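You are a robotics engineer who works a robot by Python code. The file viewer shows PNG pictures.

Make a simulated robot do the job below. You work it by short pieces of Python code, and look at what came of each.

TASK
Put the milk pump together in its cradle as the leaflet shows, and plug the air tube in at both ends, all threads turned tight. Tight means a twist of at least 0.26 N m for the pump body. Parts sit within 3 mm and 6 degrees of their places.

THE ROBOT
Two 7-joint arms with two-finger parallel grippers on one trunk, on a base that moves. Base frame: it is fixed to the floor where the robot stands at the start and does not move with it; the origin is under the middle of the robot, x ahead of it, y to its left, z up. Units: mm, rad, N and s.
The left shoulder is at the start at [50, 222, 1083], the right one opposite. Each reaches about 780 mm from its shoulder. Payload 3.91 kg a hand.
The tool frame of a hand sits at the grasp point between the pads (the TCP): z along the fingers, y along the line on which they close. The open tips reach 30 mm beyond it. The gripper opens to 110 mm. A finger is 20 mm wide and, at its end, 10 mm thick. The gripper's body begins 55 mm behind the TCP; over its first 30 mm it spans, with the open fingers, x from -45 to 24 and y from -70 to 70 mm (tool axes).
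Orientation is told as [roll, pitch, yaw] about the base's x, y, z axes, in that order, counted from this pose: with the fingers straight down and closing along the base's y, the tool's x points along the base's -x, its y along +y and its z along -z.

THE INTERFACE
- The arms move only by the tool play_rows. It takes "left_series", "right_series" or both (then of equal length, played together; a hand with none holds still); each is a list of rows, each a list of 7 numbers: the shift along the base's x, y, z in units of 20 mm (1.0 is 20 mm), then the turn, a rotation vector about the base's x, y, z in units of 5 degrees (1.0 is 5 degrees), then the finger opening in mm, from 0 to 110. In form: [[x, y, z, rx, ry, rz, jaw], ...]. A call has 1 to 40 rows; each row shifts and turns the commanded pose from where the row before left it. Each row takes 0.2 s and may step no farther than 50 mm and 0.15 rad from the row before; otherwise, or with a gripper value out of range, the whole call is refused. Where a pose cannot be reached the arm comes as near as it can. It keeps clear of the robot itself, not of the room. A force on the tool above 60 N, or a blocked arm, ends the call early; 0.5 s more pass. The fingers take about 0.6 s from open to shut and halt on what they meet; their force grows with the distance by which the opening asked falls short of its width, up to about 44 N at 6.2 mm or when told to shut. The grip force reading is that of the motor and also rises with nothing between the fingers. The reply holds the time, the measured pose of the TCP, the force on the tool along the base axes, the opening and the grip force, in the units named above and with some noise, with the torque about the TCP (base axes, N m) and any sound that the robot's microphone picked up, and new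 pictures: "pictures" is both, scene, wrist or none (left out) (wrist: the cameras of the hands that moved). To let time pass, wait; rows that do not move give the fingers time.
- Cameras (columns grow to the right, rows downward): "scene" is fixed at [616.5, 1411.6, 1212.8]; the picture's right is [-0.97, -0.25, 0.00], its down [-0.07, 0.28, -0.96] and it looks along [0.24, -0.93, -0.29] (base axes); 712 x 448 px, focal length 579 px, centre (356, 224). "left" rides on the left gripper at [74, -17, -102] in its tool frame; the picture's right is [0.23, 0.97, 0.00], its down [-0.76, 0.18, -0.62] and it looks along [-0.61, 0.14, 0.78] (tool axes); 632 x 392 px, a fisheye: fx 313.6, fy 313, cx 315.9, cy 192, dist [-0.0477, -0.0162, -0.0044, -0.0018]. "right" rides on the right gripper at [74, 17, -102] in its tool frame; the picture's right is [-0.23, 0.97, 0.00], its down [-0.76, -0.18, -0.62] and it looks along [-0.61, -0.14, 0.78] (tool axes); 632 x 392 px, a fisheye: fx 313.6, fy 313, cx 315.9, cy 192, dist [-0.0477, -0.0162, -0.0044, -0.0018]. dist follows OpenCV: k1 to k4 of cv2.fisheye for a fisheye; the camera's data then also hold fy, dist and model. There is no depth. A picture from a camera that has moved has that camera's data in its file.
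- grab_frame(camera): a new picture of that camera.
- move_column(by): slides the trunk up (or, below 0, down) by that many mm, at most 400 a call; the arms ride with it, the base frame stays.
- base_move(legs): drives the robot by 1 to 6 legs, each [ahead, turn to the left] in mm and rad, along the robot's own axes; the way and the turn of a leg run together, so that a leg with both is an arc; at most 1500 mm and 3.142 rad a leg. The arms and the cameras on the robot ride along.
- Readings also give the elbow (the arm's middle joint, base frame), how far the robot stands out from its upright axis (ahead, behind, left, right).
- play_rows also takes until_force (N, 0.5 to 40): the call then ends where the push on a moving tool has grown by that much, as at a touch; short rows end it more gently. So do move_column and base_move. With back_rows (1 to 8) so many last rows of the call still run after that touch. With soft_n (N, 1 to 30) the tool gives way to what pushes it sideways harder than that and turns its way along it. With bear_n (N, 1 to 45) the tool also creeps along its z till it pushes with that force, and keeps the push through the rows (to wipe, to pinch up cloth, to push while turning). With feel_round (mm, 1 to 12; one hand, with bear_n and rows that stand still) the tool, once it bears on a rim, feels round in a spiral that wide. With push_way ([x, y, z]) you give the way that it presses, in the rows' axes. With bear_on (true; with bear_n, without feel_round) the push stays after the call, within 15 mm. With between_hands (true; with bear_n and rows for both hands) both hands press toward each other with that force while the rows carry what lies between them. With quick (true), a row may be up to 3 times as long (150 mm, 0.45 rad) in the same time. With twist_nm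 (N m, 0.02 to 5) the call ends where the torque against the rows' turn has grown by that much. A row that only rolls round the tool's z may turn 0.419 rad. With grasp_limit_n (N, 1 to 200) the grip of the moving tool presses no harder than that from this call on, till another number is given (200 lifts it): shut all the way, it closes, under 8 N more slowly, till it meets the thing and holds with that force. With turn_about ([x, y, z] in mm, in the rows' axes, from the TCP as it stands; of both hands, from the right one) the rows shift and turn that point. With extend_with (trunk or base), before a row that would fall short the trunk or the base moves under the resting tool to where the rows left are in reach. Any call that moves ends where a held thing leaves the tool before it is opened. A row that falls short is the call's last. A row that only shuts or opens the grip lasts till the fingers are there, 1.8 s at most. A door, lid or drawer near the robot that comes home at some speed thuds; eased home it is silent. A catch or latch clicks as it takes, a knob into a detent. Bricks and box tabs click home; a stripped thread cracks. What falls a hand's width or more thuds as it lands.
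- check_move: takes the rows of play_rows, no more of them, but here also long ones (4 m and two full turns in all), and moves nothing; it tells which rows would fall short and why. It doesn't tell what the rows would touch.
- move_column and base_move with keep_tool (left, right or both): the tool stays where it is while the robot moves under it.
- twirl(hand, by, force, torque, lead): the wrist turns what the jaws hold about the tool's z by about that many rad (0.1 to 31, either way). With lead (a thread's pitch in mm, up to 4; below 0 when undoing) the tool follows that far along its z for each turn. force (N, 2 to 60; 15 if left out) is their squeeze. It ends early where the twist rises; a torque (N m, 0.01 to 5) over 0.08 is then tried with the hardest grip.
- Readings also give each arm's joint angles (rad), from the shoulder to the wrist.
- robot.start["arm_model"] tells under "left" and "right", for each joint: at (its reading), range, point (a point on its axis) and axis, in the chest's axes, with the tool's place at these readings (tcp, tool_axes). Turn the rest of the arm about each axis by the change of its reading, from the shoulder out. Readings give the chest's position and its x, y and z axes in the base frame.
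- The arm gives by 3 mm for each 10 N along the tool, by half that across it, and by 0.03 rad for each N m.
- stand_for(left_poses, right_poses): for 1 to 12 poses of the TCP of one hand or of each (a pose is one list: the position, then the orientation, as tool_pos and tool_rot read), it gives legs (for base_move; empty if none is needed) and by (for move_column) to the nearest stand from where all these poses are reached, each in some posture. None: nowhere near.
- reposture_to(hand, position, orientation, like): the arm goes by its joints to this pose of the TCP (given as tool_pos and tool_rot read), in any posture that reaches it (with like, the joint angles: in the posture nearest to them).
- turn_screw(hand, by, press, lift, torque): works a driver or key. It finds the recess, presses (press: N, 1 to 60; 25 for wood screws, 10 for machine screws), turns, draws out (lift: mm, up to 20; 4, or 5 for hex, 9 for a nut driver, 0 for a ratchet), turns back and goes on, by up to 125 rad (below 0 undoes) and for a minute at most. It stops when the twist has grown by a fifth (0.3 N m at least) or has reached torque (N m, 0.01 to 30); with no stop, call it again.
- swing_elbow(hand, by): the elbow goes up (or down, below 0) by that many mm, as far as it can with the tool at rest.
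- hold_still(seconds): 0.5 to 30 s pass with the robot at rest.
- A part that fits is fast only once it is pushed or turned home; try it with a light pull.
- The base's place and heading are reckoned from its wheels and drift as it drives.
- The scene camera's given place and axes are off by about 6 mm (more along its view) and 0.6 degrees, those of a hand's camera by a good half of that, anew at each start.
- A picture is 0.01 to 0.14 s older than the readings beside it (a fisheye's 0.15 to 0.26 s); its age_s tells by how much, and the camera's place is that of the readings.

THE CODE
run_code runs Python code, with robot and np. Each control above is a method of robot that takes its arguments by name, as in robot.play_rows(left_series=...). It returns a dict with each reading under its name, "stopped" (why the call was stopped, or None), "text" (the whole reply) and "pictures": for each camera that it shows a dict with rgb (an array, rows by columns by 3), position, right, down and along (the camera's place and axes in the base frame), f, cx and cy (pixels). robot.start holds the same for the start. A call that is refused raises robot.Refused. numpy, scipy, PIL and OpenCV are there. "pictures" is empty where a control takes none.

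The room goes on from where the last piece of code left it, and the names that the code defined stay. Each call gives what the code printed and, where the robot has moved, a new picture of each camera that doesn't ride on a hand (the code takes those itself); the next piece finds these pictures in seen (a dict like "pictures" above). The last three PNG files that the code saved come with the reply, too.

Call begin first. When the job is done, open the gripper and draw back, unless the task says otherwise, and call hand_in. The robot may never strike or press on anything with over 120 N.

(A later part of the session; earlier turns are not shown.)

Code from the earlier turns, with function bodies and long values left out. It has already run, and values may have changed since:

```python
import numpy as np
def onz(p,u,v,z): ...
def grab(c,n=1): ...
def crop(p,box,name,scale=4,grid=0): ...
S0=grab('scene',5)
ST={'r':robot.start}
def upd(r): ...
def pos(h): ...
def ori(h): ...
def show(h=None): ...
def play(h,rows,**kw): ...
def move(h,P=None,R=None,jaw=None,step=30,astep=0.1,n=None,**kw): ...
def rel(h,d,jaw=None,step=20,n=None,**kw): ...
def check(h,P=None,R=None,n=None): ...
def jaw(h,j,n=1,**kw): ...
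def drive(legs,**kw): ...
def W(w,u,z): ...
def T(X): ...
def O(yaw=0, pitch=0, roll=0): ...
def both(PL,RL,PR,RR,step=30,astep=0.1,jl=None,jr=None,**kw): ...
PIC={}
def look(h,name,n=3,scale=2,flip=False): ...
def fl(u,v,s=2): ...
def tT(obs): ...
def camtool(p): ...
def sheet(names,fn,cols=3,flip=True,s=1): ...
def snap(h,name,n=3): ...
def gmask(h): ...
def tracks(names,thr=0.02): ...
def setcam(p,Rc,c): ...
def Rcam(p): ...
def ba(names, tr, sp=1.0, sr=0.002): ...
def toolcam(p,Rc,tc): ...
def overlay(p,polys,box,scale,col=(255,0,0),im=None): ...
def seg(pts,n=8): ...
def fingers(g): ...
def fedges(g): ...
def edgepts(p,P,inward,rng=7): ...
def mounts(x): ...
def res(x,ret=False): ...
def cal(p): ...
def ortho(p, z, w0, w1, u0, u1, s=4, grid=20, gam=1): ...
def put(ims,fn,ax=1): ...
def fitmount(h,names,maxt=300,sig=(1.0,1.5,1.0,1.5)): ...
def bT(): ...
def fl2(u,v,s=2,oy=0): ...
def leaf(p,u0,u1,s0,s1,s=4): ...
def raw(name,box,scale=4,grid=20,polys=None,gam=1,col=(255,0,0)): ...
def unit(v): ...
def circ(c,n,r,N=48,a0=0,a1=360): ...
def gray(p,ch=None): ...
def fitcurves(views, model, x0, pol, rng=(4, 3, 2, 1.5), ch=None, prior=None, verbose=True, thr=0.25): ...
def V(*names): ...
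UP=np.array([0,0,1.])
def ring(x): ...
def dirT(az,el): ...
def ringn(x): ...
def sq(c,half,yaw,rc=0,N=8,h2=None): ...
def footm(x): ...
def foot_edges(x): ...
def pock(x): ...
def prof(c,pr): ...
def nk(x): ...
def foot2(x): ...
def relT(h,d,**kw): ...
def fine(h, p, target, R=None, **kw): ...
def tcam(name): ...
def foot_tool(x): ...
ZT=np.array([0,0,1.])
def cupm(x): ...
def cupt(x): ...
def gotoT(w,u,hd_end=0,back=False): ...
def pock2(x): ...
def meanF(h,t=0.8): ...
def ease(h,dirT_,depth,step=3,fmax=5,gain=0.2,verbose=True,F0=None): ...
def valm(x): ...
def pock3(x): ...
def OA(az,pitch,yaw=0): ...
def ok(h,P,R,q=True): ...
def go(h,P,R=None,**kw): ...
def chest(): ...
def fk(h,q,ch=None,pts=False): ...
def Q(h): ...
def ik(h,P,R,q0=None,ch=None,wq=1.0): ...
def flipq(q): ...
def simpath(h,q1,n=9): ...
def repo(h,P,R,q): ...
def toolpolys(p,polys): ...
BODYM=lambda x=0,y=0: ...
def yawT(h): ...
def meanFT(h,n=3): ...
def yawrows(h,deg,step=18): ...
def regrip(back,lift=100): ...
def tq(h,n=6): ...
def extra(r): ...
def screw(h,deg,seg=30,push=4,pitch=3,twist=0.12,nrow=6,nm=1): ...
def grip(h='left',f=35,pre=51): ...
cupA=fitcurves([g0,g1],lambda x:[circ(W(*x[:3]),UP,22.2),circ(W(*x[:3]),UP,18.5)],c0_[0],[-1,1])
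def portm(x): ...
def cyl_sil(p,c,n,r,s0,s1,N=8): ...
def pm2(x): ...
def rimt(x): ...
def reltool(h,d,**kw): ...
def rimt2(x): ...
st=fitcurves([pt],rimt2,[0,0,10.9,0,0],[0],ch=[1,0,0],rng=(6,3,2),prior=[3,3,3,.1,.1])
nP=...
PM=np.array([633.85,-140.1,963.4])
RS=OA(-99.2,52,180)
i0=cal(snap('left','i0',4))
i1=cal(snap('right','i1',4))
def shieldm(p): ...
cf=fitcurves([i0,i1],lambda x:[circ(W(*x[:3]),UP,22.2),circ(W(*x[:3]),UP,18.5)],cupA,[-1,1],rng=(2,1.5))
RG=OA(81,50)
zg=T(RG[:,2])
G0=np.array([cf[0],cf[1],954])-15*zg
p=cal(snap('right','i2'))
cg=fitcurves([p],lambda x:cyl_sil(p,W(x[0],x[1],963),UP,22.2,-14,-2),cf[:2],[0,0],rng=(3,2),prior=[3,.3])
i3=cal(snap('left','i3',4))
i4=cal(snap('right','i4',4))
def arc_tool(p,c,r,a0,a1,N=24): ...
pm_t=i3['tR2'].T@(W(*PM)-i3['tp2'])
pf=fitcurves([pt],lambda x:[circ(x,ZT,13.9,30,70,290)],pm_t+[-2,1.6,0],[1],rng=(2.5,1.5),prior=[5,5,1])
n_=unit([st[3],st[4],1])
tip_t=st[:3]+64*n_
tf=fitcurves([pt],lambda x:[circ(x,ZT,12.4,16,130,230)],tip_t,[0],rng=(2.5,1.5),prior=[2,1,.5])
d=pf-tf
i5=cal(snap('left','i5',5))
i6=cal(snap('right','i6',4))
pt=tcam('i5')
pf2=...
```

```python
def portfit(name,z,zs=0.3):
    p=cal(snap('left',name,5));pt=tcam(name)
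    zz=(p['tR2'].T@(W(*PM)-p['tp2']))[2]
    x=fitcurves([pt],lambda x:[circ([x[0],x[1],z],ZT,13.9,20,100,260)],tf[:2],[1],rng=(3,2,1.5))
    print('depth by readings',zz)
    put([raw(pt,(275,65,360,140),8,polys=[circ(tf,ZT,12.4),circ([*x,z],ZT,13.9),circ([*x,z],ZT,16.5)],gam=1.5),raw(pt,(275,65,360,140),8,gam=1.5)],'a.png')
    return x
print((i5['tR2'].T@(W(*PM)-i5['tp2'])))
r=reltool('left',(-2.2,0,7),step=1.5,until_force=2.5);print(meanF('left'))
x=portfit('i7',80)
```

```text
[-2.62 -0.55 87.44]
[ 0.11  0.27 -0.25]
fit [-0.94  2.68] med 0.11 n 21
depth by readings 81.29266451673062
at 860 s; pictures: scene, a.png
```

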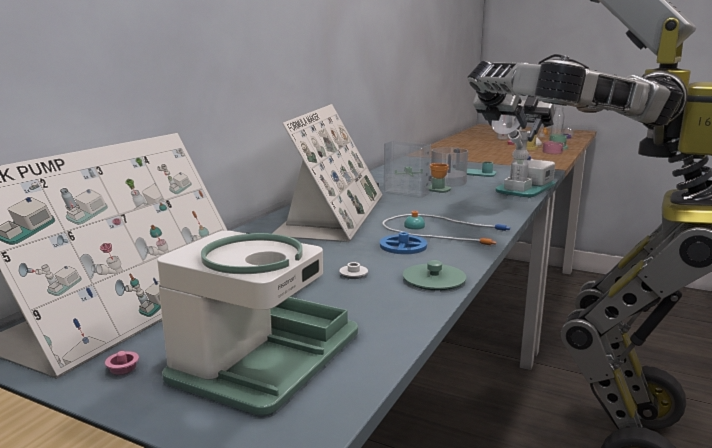

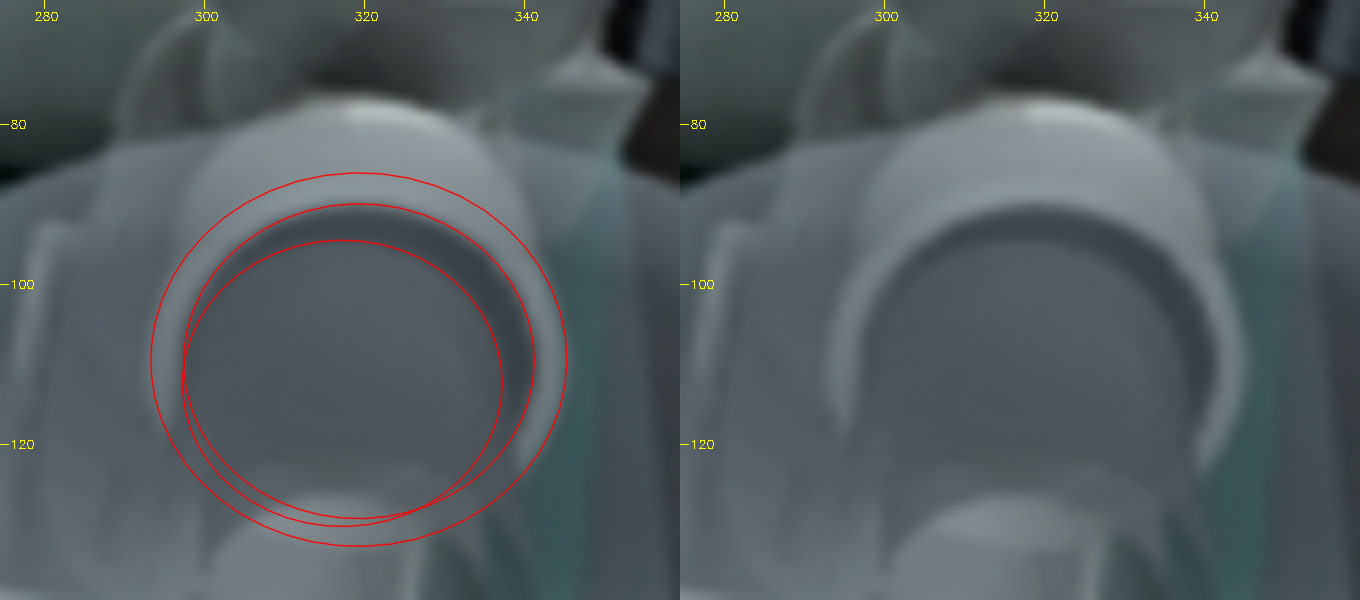

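```python
reltool('left',(0,1.1,3),step=1.5,until_force=2.5)
zt=T(ori('left')[:,2])
ease('left',zt,6,1.5,3)
x=portfit('i8',72)
print(meanF('right'))
```

```text
1.5 [ 643.6   -78.97 1012.2 ] F [ 0.17  0.04 -0.32] Tq [-0.03  0.01 -0.01] []
3.0 [ 642.78  -80.88 1010.2 ] F [ 0.2  -0.17  0.14] Tq [-0.   -0.03  0.01] []
4.5 [ 641.47  -82.9  1009.5 ] F [ 0.07  0.14 -0.11] Tq [ 0.02  0.   -0.02] []
6.0 [ 641.62  -83.58 1007.1 ] F [-0.    0.05  0.03] Tq [ 0.02  0.   -0.02] []
fit [-0.55  1.03] med 0.1 n 21
depth by readings 71.47252529320735
[ 0.21 -0.47  0.08]
at 869 s; pictures: scene, a.png
```

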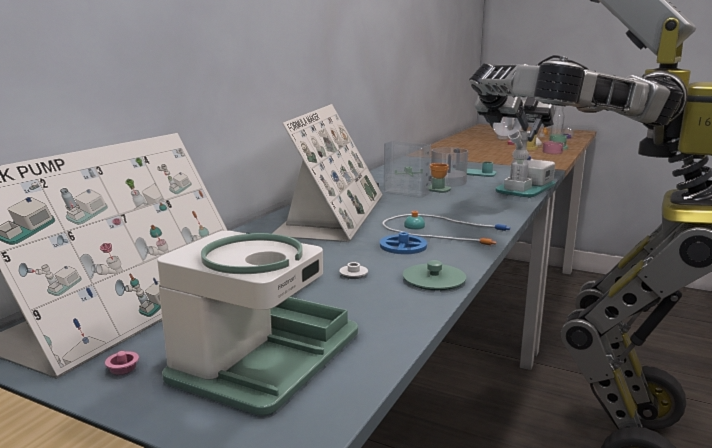

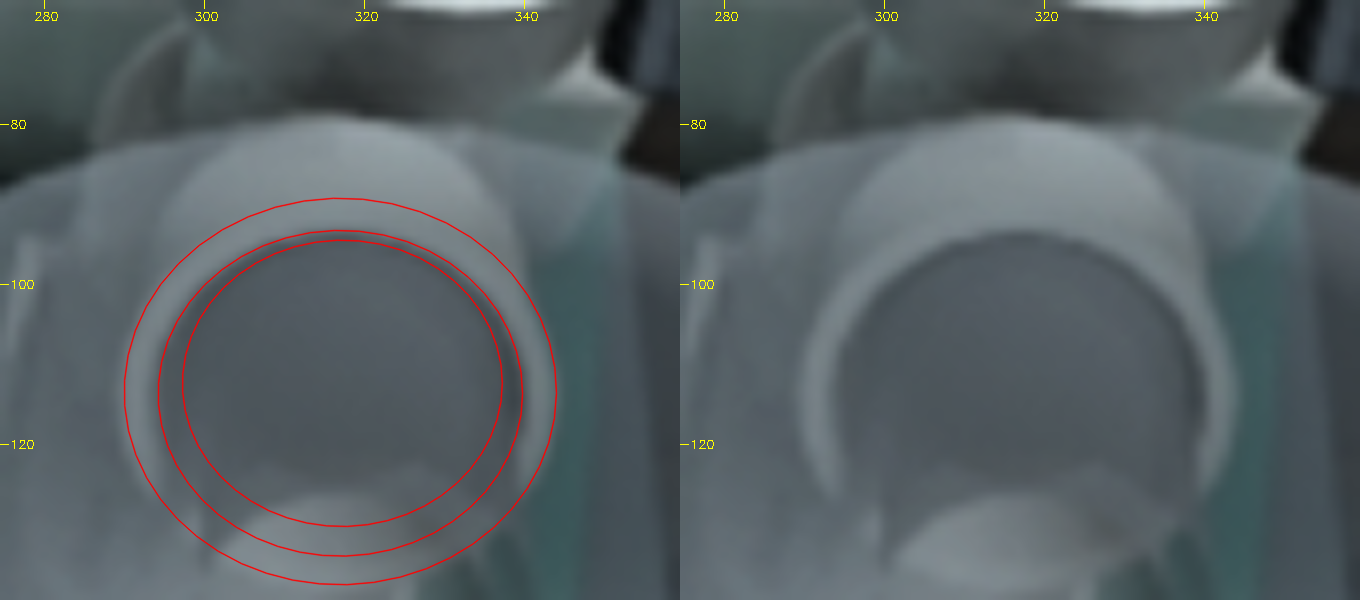

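```python
def ease(h,dirT_,depth,step=3,fmax=5,gain=0.2,other=None):
    d=unit(dirT_);done=0;F=meanF(h,0.6);p0=T(pos(h))
    while done<depth-1e-6:
        lat=F-(F@d)*d; lat=lat*gain*(np.linalg.norm(lat)>0.7)
        if np.linalg.norm(lat)>0.8: lat*=0.8/np.linalg.norm(lat)
        s=min(step,depth-done)
        r=relT(h,d*s+lat,n=2);done+=s;extra(r)
        F=meanF(h,0.6);extra(ST['r'])
        print('cmd %.1f meas %.1f push %.1f'%(done,(T(pos(h))-p0)@d,-F@d),'lat',F-(F@d)*d,'Tq',T(ST['r'][h+'_wrist_torque']),'' if other is None else T(ST['r'][other+'_mean force']))
        if -F@d>fmax or r['stopped']: break
    return F
ease('left',zt,27,1.5,7,other='right')
x=portfit('i9',(ori('left').T@(W(*PM)-pos('left')))[2])
```

```text
cmd 1.5 meas 0.1 push 0.5 lat [ 0.36  0.61 -0.85] Tq [ 0.05 -0.06  0.03] [-0.16 -1.13  0.19]
cmd 3.0 meas 3.8 push 0.1 lat [ 0.29  0.44 -0.62] Tq [ 0.04 -0.01  0.  ] [-0.3  -0.65 -0.19]
cmd 4.5 meas 4.4 push 0.2 lat [ 0.43 -0.14  0.08] Tq [ 0.   -0.02  0.01] [ 0.08 -0.1   0.35]
cmd 6.0 meas 5.3 push 0.1 lat [-0.02 -0.03  0.04] Tq [-0.   -0.03 -0.02] [-0.11 -0.19  0.  ]
cmd 7.5 meas 5.8 push -0.0 lat [ 0.26  0.01 -0.07] Tq [ 0.01  0.   -0.04] [ 0.14  0.02 -0.39]
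cmd 9.0 meas 8.4 push 0.2 lat [-0.02  0.22 -0.27] Tq [-0.01 -0.   -0.04] [-0.34 -0.51  0.06]
cmd 10.5 meas 10.3 push -0.2 lat [ 0.03 -0.12  0.14] Tq [-0.    0.02 -0.03] [-0.07  0.09  0.08]
cmd 12.0 meas 11.7 push 0.1 lat [ 0.05 -0.07  0.08] Tq [ 0.   -0.01  0.01] [ 0.53 -0.1   0.  ]
  > heard: snap
cmd 13.5 meas 9.9 push 3.6 lat [-0.21 -0.67  0.89] Tq [-0.09 -0.11  0.14] [ 0.83 -0.65 -0.25]
cmd 15.0 meas 9.9 push 5.7 lat [-0.06 -0.91  1.16] Tq [-0.04 -0.09  0.12] [ 1.04 -1.31  0.16]
cmd 16.5 meas 10.1 push 9.5 lat [-0.5  -0.68  0.96] Tq [-0.   -0.07  0.08] [ 0.98 -2.76 -0.11]
fit [-0.63  1.27] med 0.2 n 21
depth by readings 60.404799065920706
at 884 s; pictures: scene, a.png
```

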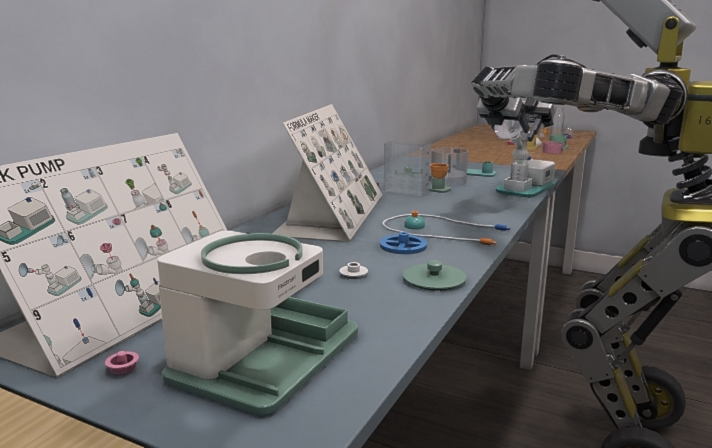

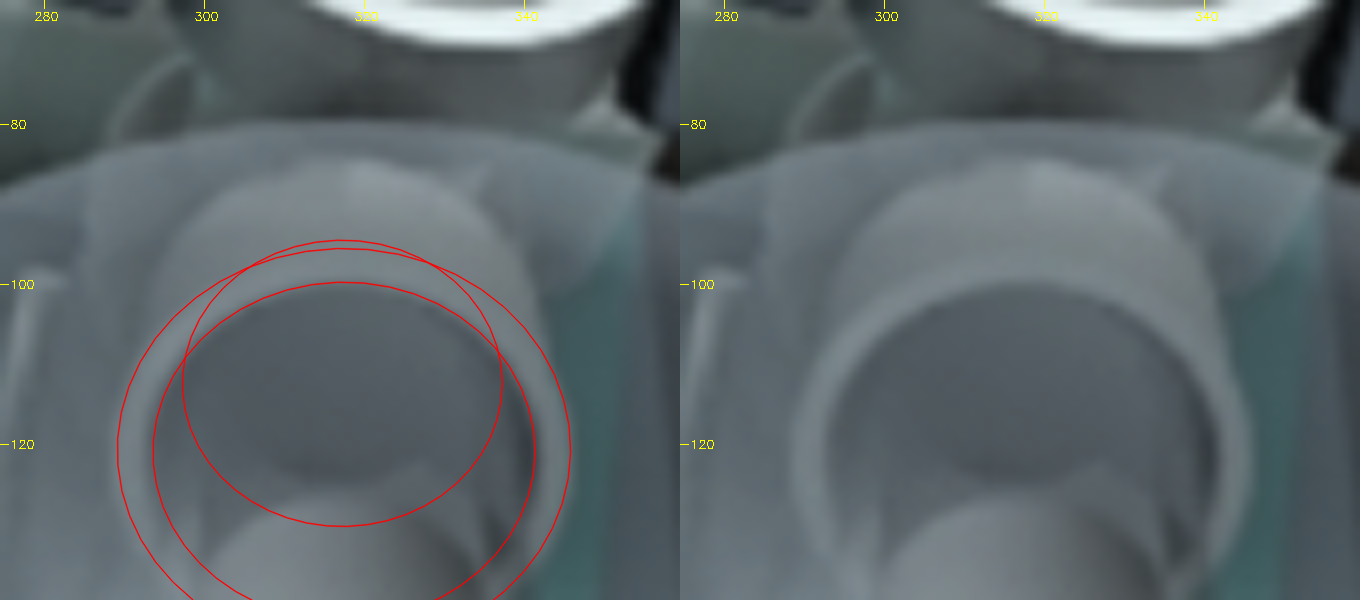

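```python
ease('left',zt,4.5,1.5,14,other='right')
x=portfit('i10',60.4)
F=meanF('left');relT('left',zt*(F@zt)*0.33);print(meanF('left'))
ease('left',-zt,4,0.8,2.5,other='right')
x=portfit('i11',60.4)
F=meanF('left');relT('left',zt*(F@zt)*0.33);print(meanF('left'),meanF('right'))
```

```text
cmd 1.5 meas 1.1 push 10.7 lat [-0.99  0.18 -0.02] Tq [ 0.03 -0.05  0.06] [ 0.83 -3.36 -0.05]
cmd 3.0 meas 1.3 push 14.7 lat [-1.41  0.33 -0.12] Tq [ 0.06 -0.02  0.04] [ 1.05 -4.91 -0.32]
fit [-0.24  1.18] med 0.19 n 21
depth by readings 59.82862801468254
[0.59 5.41 3.7 ]
cmd 0.8 meas 0.1 push -5.4 lat [-1.12 -0.17  0.45] Tq [-0.06 -0.09  0.09] [ 1.21 -1.92 -0.16]
cmd 1.6 meas 1.7 push -4.5 lat [ 0.67  0.12 -0.29] Tq [-0.07 -0.13  0.14] [ 0.19 -2.49  0.11]
cmd 2.4 meas 2.1 push -3.4 lat [ 0.64 -0.34  0.29] Tq [-0.04 -0.15  0.17] [ 0.53 -1.2   0.  ]
cmd 3.2 meas 2.1 push -1.5 lat [ 1.18  0.26 -0.57] Tq [-0.05 -0.21  0.25] [ 0.11 -1.12  0.21]
cmd 4.0 meas 2.2 push 0.9 lat [ 1.28 -0.38  0.2 ] Tq [-0.07 -0.21  0.21] [0.03 0.39 0.12]
fit [-0.09  1.05] med 0.19 n 21
depth by readings 60.95291312810722
[ 1.18  0.64 -0.02] [-0.35 -0.77 -0.02]
at 900 s; pictures: scene, a.png
```

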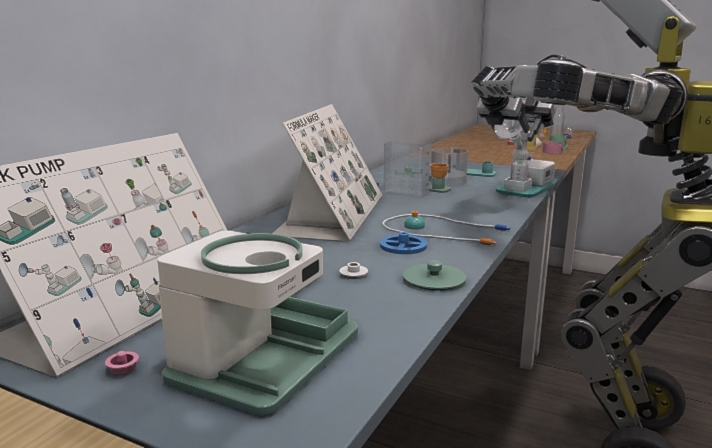

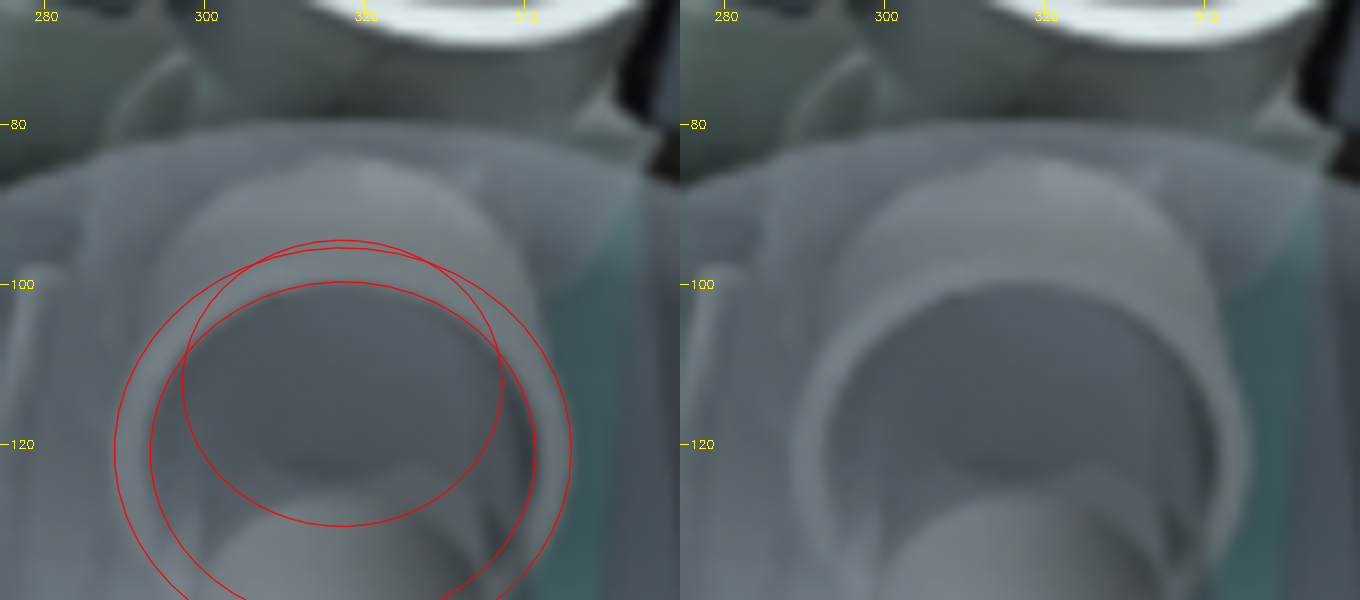

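```python
ease('left',-zt,3,0.7,1.8,other='right')
x=portfit('i12',60.4)
ease('left',zt,4,0.8,1.5,other='right')
jaw('left',104,4)
relT('left',-zt*60,step=8,until_force=4)
jaw('right',66,4)
rel('right',-ori('right')[:,2]*70,step=10,until_force=4)
jaw('left',110,1)
go('left',(600,-40,1110),O(40,0))
go('left',(545,-120,1050),O(-9,22))
j0=cal(snap('left','j0',4));show()
nW=dirT(80.8,38)
def shw(x): return [circ(W(*x[:3]),dirT(x[3],x[4]),42)]
S_=PM+nP*49
put(raw(j0,(200,40,440,260),4,polys=portm([*PM,80.8,38])+ring([*cupA,22.2,18.5])+shw([*S_,80.8,38])),'b.png')
```

```text
cmd 0.7 meas 0.1 push 1.3 lat [ 0.45  1.04 -1.4 ] Tq [ 0.05 -0.14  0.13] [ 0.28 -1.09  0.42]
cmd 1.4 meas 0.2 push 1.5 lat [ 0.41  0.1  -0.2 ] Tq [-0.06 -0.15  0.18] [0.44 0.32 0.77]
cmd 2.1 meas 0.6 push 5.1 lat [ 0.6  -0.62  0.66] Tq [-0.12 -0.18  0.19] [0.89 2.55 1.53]
fit [0.01 1.04] med 0.12 n 21
depth by readings 61.37137251687673
cmd 0.8 meas 0.4 push -2.7 lat [ 0.3   0.7  -0.95] Tq [ 0.06 -0.18  0.15] [0.61 0.58 1.21]
cmd 1.6 meas 1.2 push -1.4 lat [-1.6   0.19  0.1 ] Tq [-0.   -0.07  0.1 ] [2.34 0.55 0.78]
cmd 2.4 meas 0.5 push 0.7 lat [-0.56  0.33 -0.3 ] Tq [ 0.02 -0.14  0.1 ] [ 1.83 -0.58  0.28]
cmd 3.2 meas 0.5 push 0.3 lat [-0.11  0.54 -0.65] Tq [ 0.06 -0.14  0.07] [ 1.44 -0.94 -0.22]
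cmd 4.0 meas 0.6 push 3.9 lat [-0.84  0.46 -0.4 ] Tq [ 0.06 -0.14  0.07] [ 1.44 -1.51  0.24]
left pos [509.3, -232.0, 1049.5] rot [0.061, -0.375, -0.381] F [0.2, -0.2, 0.1] T [0.02, -0.02, -0.01] gap 110.1 gf 0.0 q [2.279, 0.578, -1.649, 2.295, -1.297, 1.466, -1.606] elb [507.9, 63.9, 1252.9]
right pos [544.8, -384.4, 1010.0] rot [0.009, -0.865, 1.201] F [0.7, 0.3, 0.0] T [0.04, 0.0, -0.01] gap 66.0 gf 0.1 q [1.337, 0.944, -1.127, 2.152, 1.815, -1.016, -0.272] elb [317.6, -738.0, 1049.0]
  stopped: None | base [189.7, -247.7, -0.212] chest z 1087.3 out [432.0, 293.0, 426.0, 520.0] t 925.9
at 926 s; pictures: scene, a.png, b.png
```

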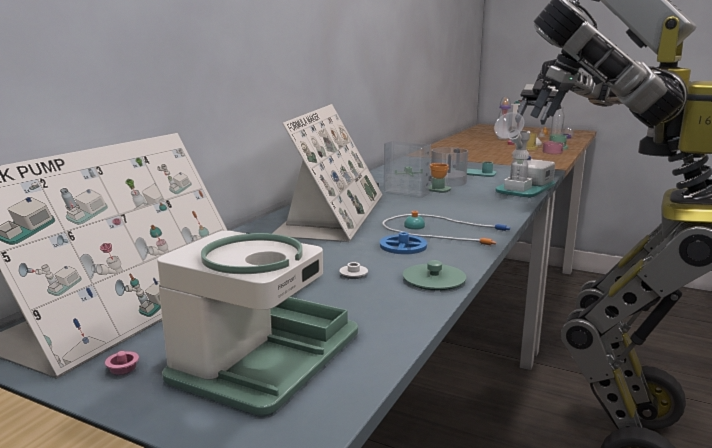

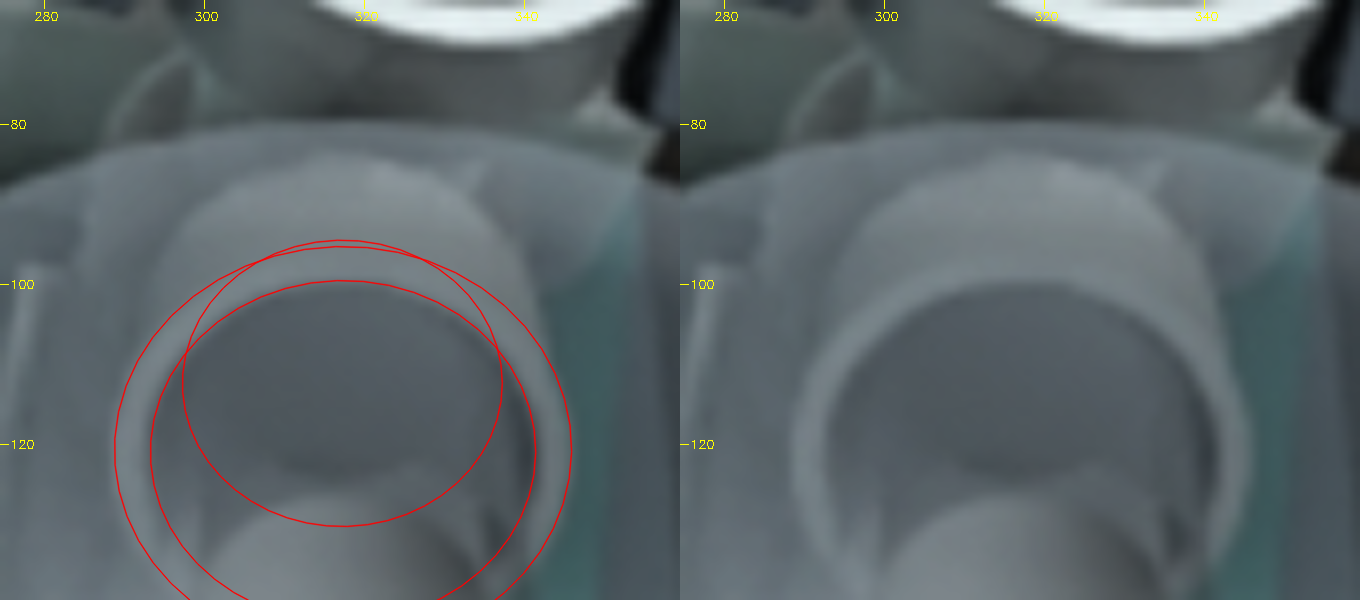

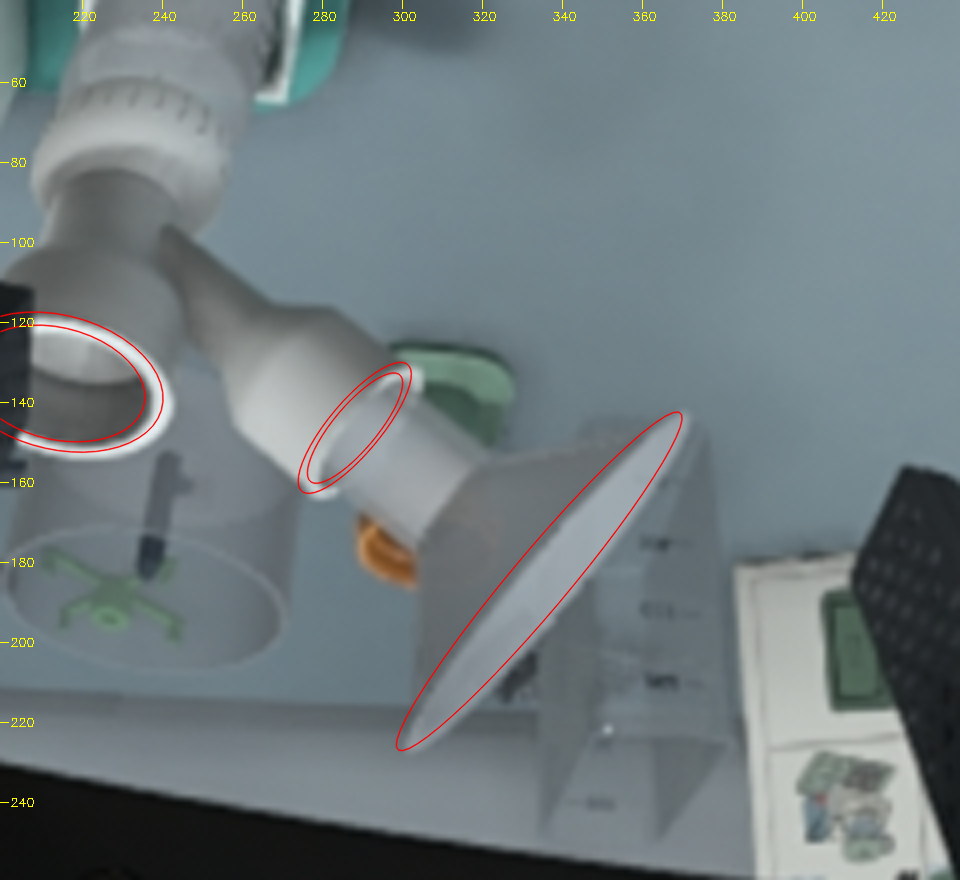

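```python
put([leaf(cal(PIC[k]),690,860,-60,45,5) for k in ('a3','dr4')],'a.png',0)
put(leaf(cal(PIC['a3']),800,1000,-60,140,5),'b.png')
```

```text
at 926 s; pictures: a.png, b.png
```

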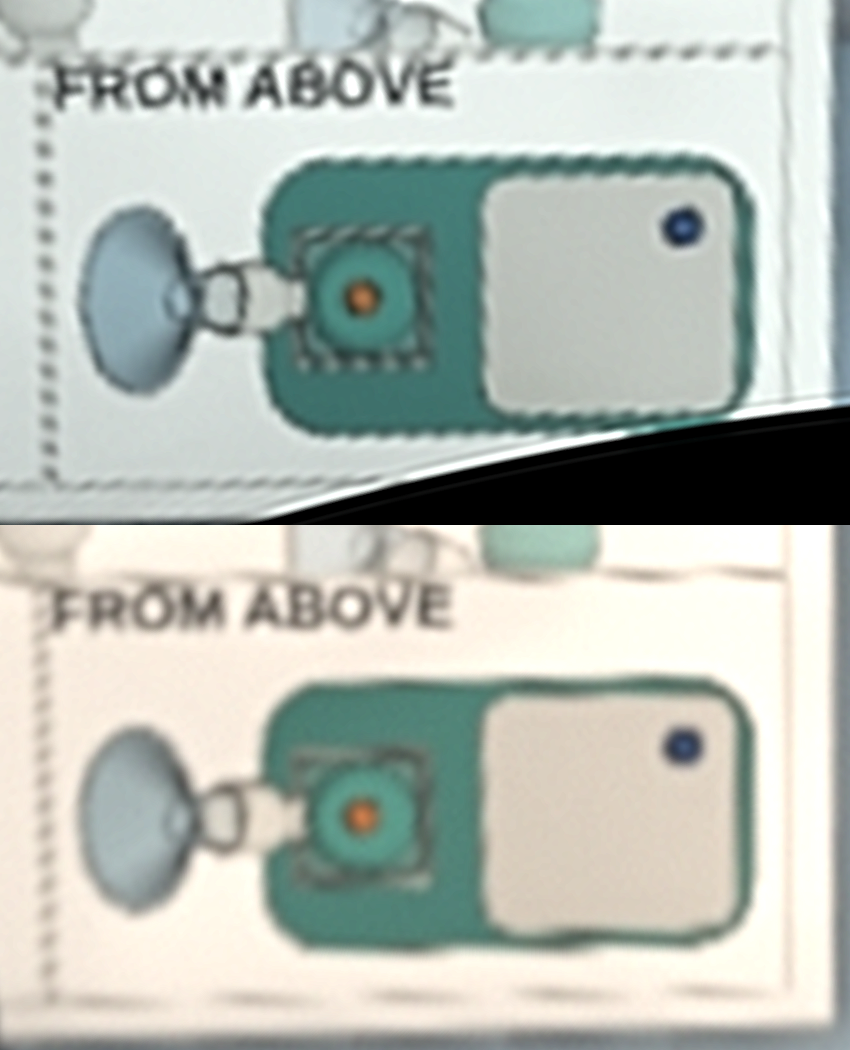

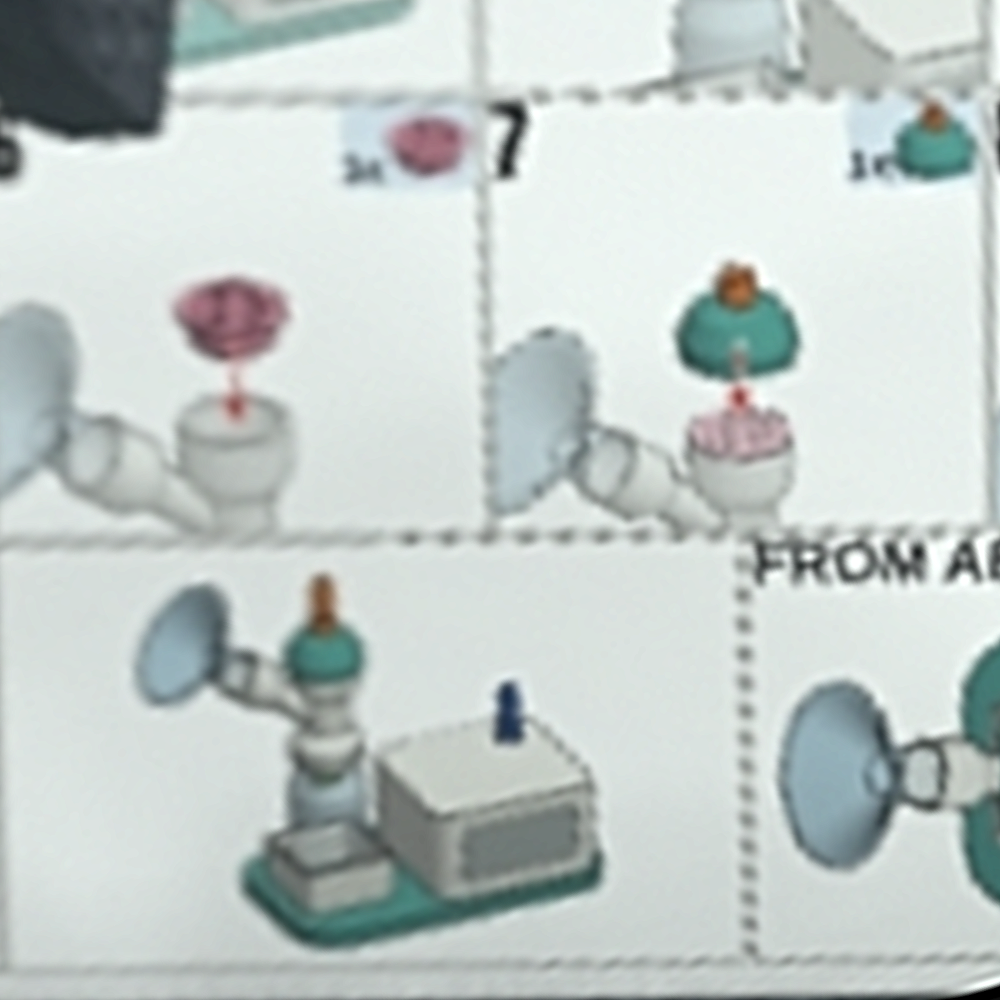

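```python
dr4=cal(PIC['dr4'])
put(ortho(dr4,790,780,1000,880,1180,3,20),'a.png')
put(ortho(cal(PIC['a2']),951,600,900,820,1120,3,20),'b.png')
print(T(onz(dr4,*fl(1178-632,567-392,1),792)))
print(T(onz(S0,122,362,792)))
```

```text
[ 890.5  1057.28  792.  ]
[ 925.74 1009.64  792.  ]
at 926 s; pictures: a.png, b.png
```

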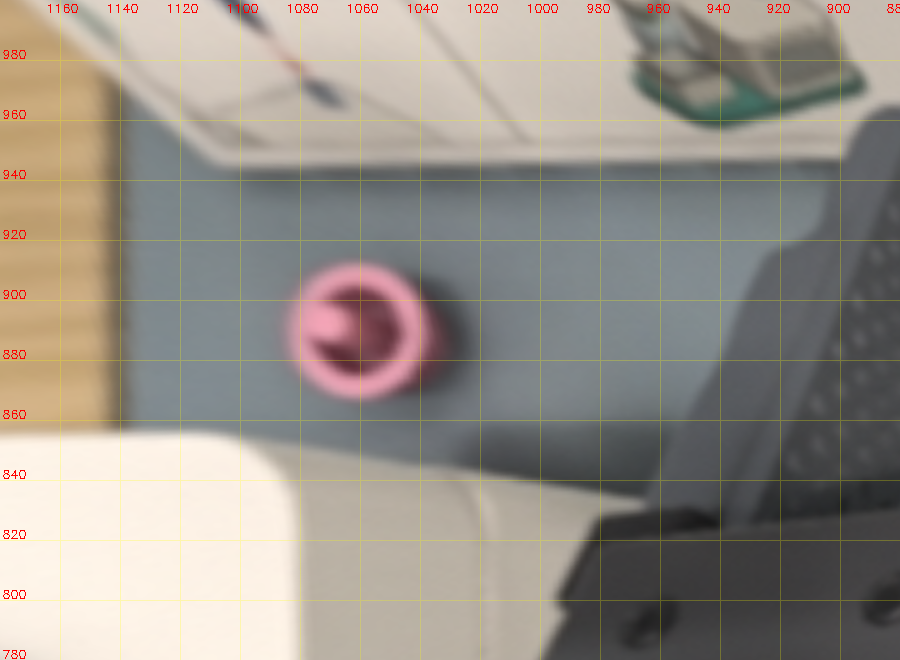

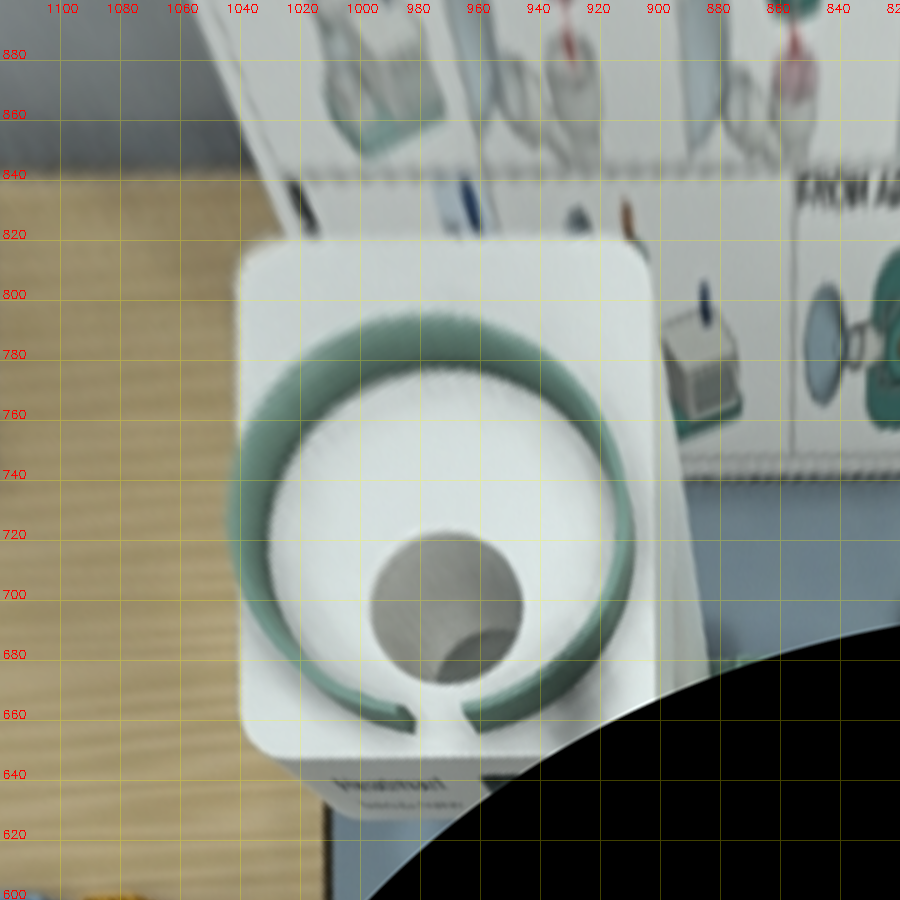

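```python
go('left',(560,0,1130),O(30,5))
go('right',(560,-400,1100),OA(40,25),jaw=110)
go('right',(570,-400,1130),O(0,5))
r=upd(robot.move_column(by=70));show()
drive([[-100,0]])
gotoT(150,870,hd_end=0)
show()
```

```text
left pos [547.9, -116.7, 1199.8] rot [-0.047, -0.074, 0.315] F [-0.2, -0.5, 0.8] T [-0.01, 0.02, 0.01] gap 110.1 gf 0.1 q [2.402, 0.915, -1.695, 2.0, -0.958, 1.799, -1.485] elb [461.8, 151.2, 1298.0]
right pos [474.9, -508.9, 1198.5] rot [-0.002, -0.088, -0.206] F [-1.2, 0.5, -0.4] T [-0.03, 0.01, -0.01] gap 109.8 gf 0.1 q [2.227, 0.892, -1.51, 1.969, 2.114, -1.878, 1.166] elb [296.0, -722.8, 1280.7]
  stopped: None | base [189.7, -247.7, -0.212] chest z 1155.8 out [378.0, 293.0, 509.0, 503.0] t 933.6
drive None [89.6, -222.0, -0.212]
drive None [87.5, -220.9, 1.376]
drive None [85.5, -223.2, 1.345]
drive None [345.2, 839.5, 1.357]
drive None [343.4, 839.8, -0.22]
(array([160.79, 892.94]), np.float64(-0.010000000000000009))
left pos [708.1, 967.0, 1199.4] rot [-0.047, -0.073, 0.311] F [0.0, 0.6, 0.1] T [-0.01, 0.03, 0.01] gap 110.1 gf 0.1 q [2.4, 0.916, -1.691, 2.0, -0.958, 1.801, -1.485] elb [618.7, 1234.2, 1299.6]
right pos [633.3, 572.9, 1198.7] rot [-0.001, -0.089, -0.208] F [-0.7, 0.6, -0.1] T [0.02, 0.02, 0.01] gap 109.8 gf 0.0 q [2.227, 0.89, -1.508, 1.965, 2.114, -1.88, 1.166] elb [456.3, 364.9, 1279.2]
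  stopped: None | base [343.4, 839.8, -0.22] chest z 1155.9 out [378.0, 293.0, 509.0, 502.0] t 949.9
at 950 s; pictures: scene
```

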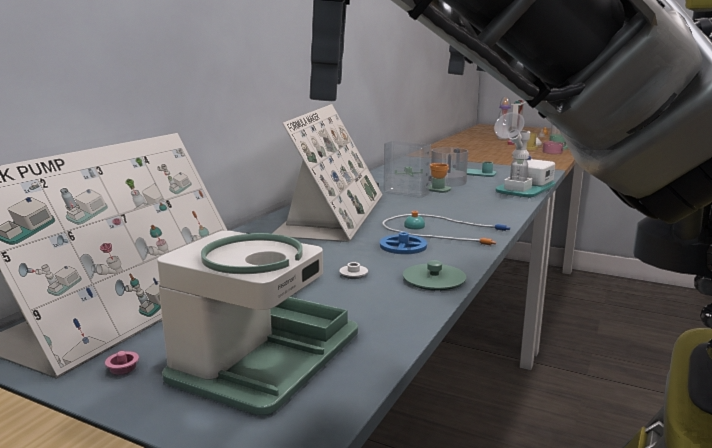

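```python
go('left',(600,1100,1150),O(30,12))
m0=cal(snap('left','m0'))
put([ortho(m0,780,480,1000,850,1300,1.6,50),ortho(m0,951,480,1000,850,1300,1.6,50)],'a.png')
put(raw(m0,(0,0,632,270),2),'b.png')
```

```text
at 952 s; pictures: scene, a.png, b.png
```

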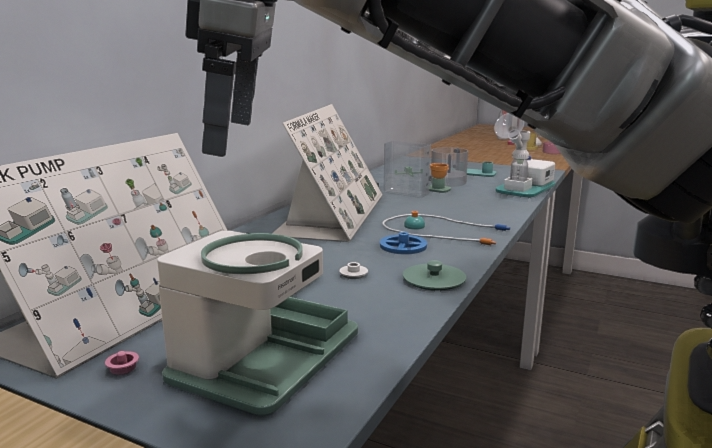

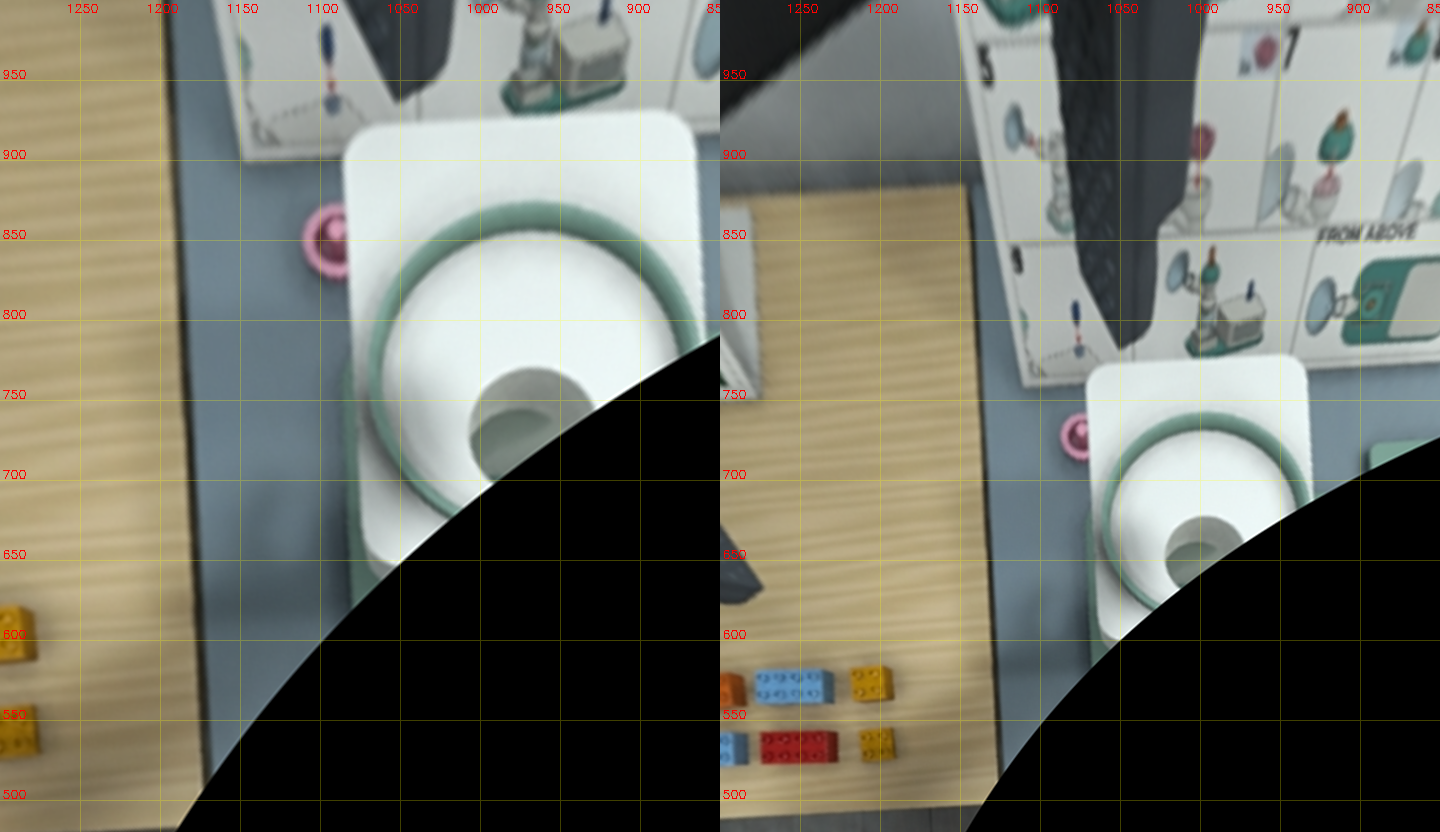

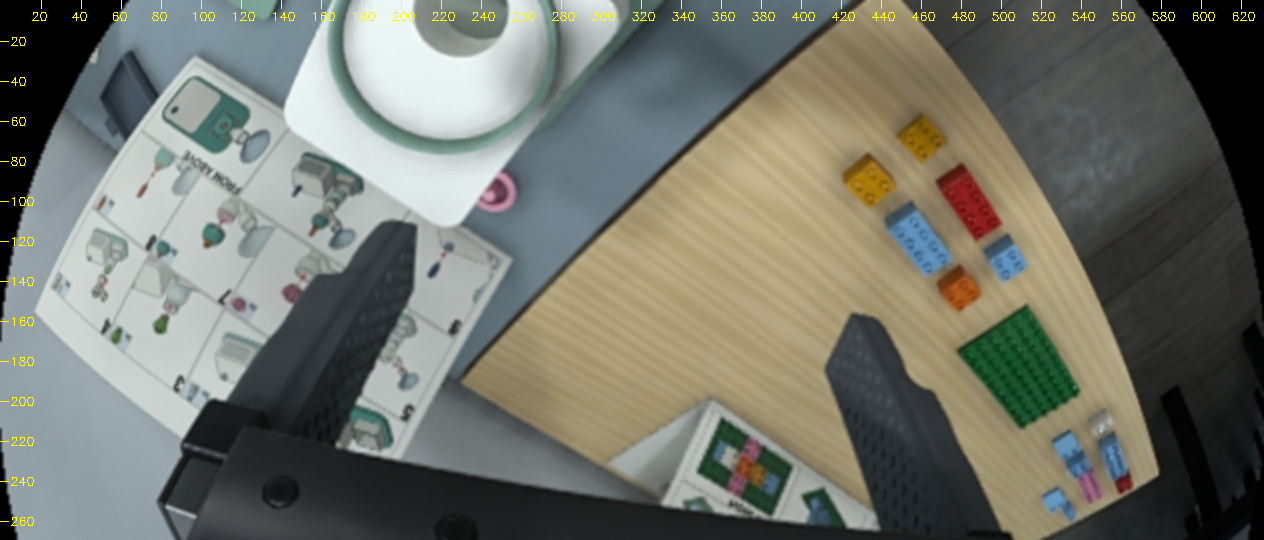

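```python
drive([[0,-0.36],[35,0]]);print(bT())
K=np.array([842.,1090])
q,e=ik('left',W(*K,825),O(200,0),Q('left')+[0,0,0,0,0,0,2.8]);print(q,e,T(fk('left',q,pts=True)[2][3]))
go('left',(760,1100,1080),O(110,0))
go('left',(*K,1020),O(110,0));m1=cal(snap('left','m1'))
go('left',(*K,1020),O(200,0));m2=cal(snap('left','m2'));show('left')
put([raw(p,(160,0,480,260),2.6) for p in(m1,m2)],'a.png')
```

```text
drive None [373.9, 818.9, -0.579]
(array([194.98, 878.85]), np.float64(-0.369))
[ 1.47  0.83 -1.97  0.95 -1.34  1.15  0.79] 0.011457423163319656 [ 594.49 1186.85 1127.7 ]
left pos [1052.2, 889.5, 1018.0] rot [-0.001, 0.0, -3.0] F [-0.5, 0.2, 0.0] T [0.0, -0.01, 0.0] gap 110.1 gf 0.1 q [1.979, 0.873, -2.135, 1.065, -1.229, 1.494, 0.826] elb [816.6, 1057.1, 1221.5]
  stopped: None | base [374.1, 818.8, -0.579] chest z 1153.8 out [596.0, 293.0, 516.0, 502.0] t 964.4
at 964 s; pictures: scene, a.png
```

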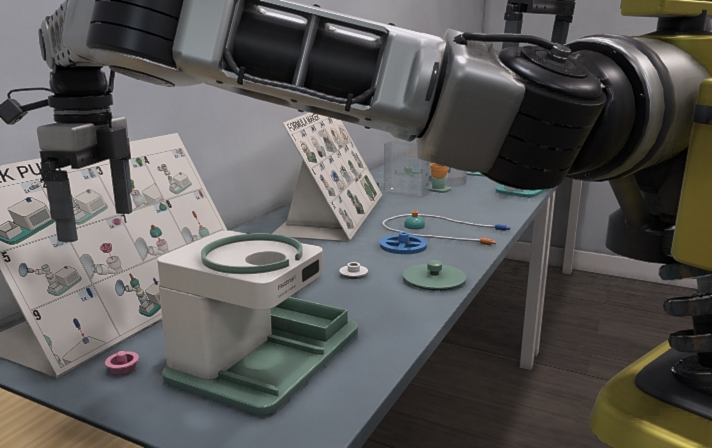

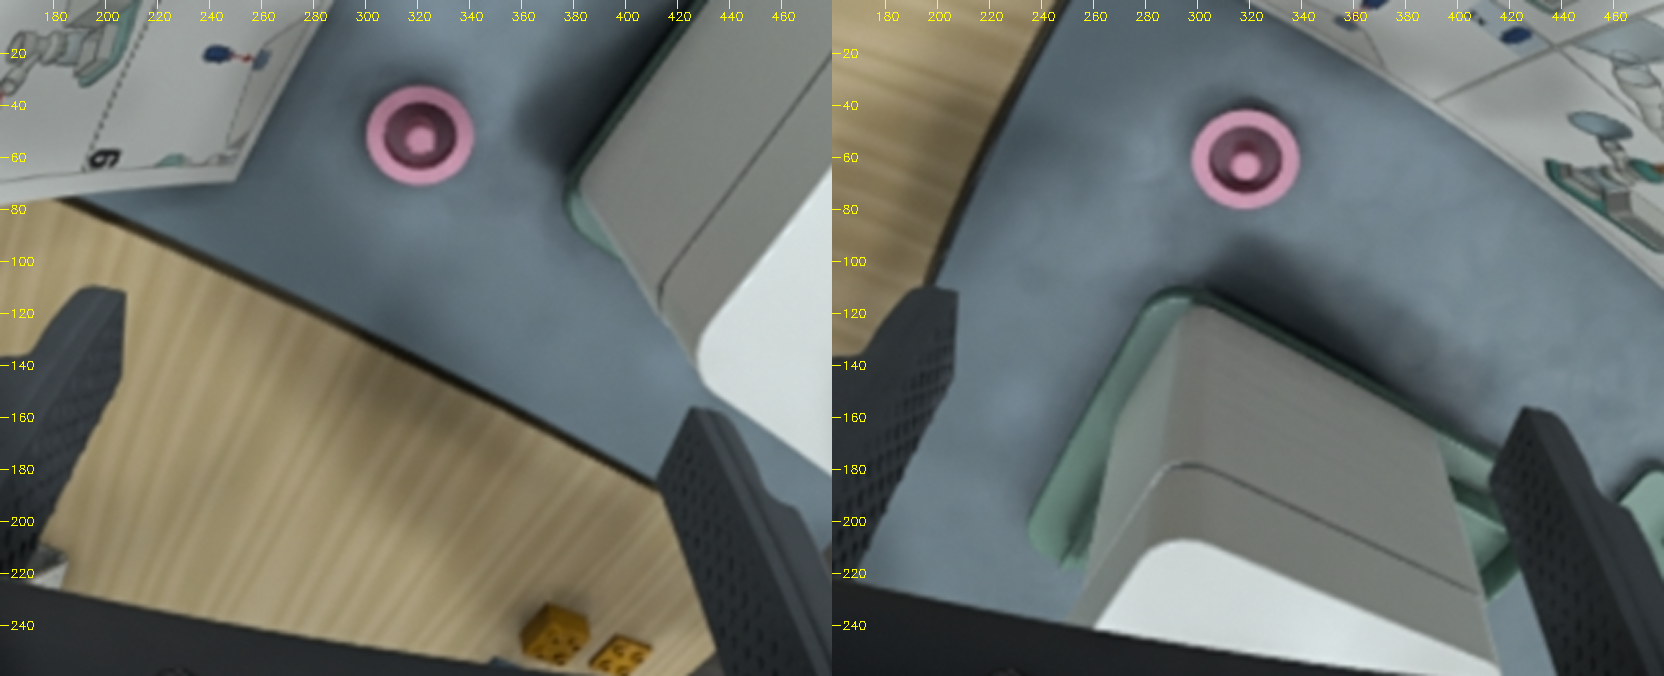

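```python
PK=[1,-1,0.3]
f0=tT([(m1,321,51.3),(m2,318.3,60.7)]);k0=tT([(m1,321.3,53),(m2,318.7,63)]);print(f0,k0)
mf=fitcurves([m1,m2],lambda x:[circ(W(*x[:3]),UP,x[3])],[*f0[0],22],[-1],ch=PK)
mi=fitcurves([m1,m2],lambda x:[circ(W(*x[:3]),UP,x[3])],[*f0[0],15],[1])
mk=fitcurves([m1,m2],lambda x:[circ(W(*x[:3]),UP,x[3])],[*k0[0],6],[-1],rng=(2,1.5))
put([ortho(m2,951,720,960,980,1200,2.5,20),ortho(m1,780,720,960,980,1200,2.5,20)],'a.png')
S2=grab('scene',6);crop(S2,(95,335,150,385),'b.png',14)
```

```text
(array([ 839.29, 1083.66,  790.04]), [0.49, 0.49]) (array([ 839.36, 1083.34,  799.8 ]), [0.56, 0.56])
fit [ 839.37 1083.62  792.53   21.55] med 0.41 n 98
fit [ 839.15 1083.64  792.53   15.12] med 0.4 n 98
fit [ 839.36 1083.36  802.01    5.44] med 0.32 n 98
at 964 s; pictures: a.png, b.png
```

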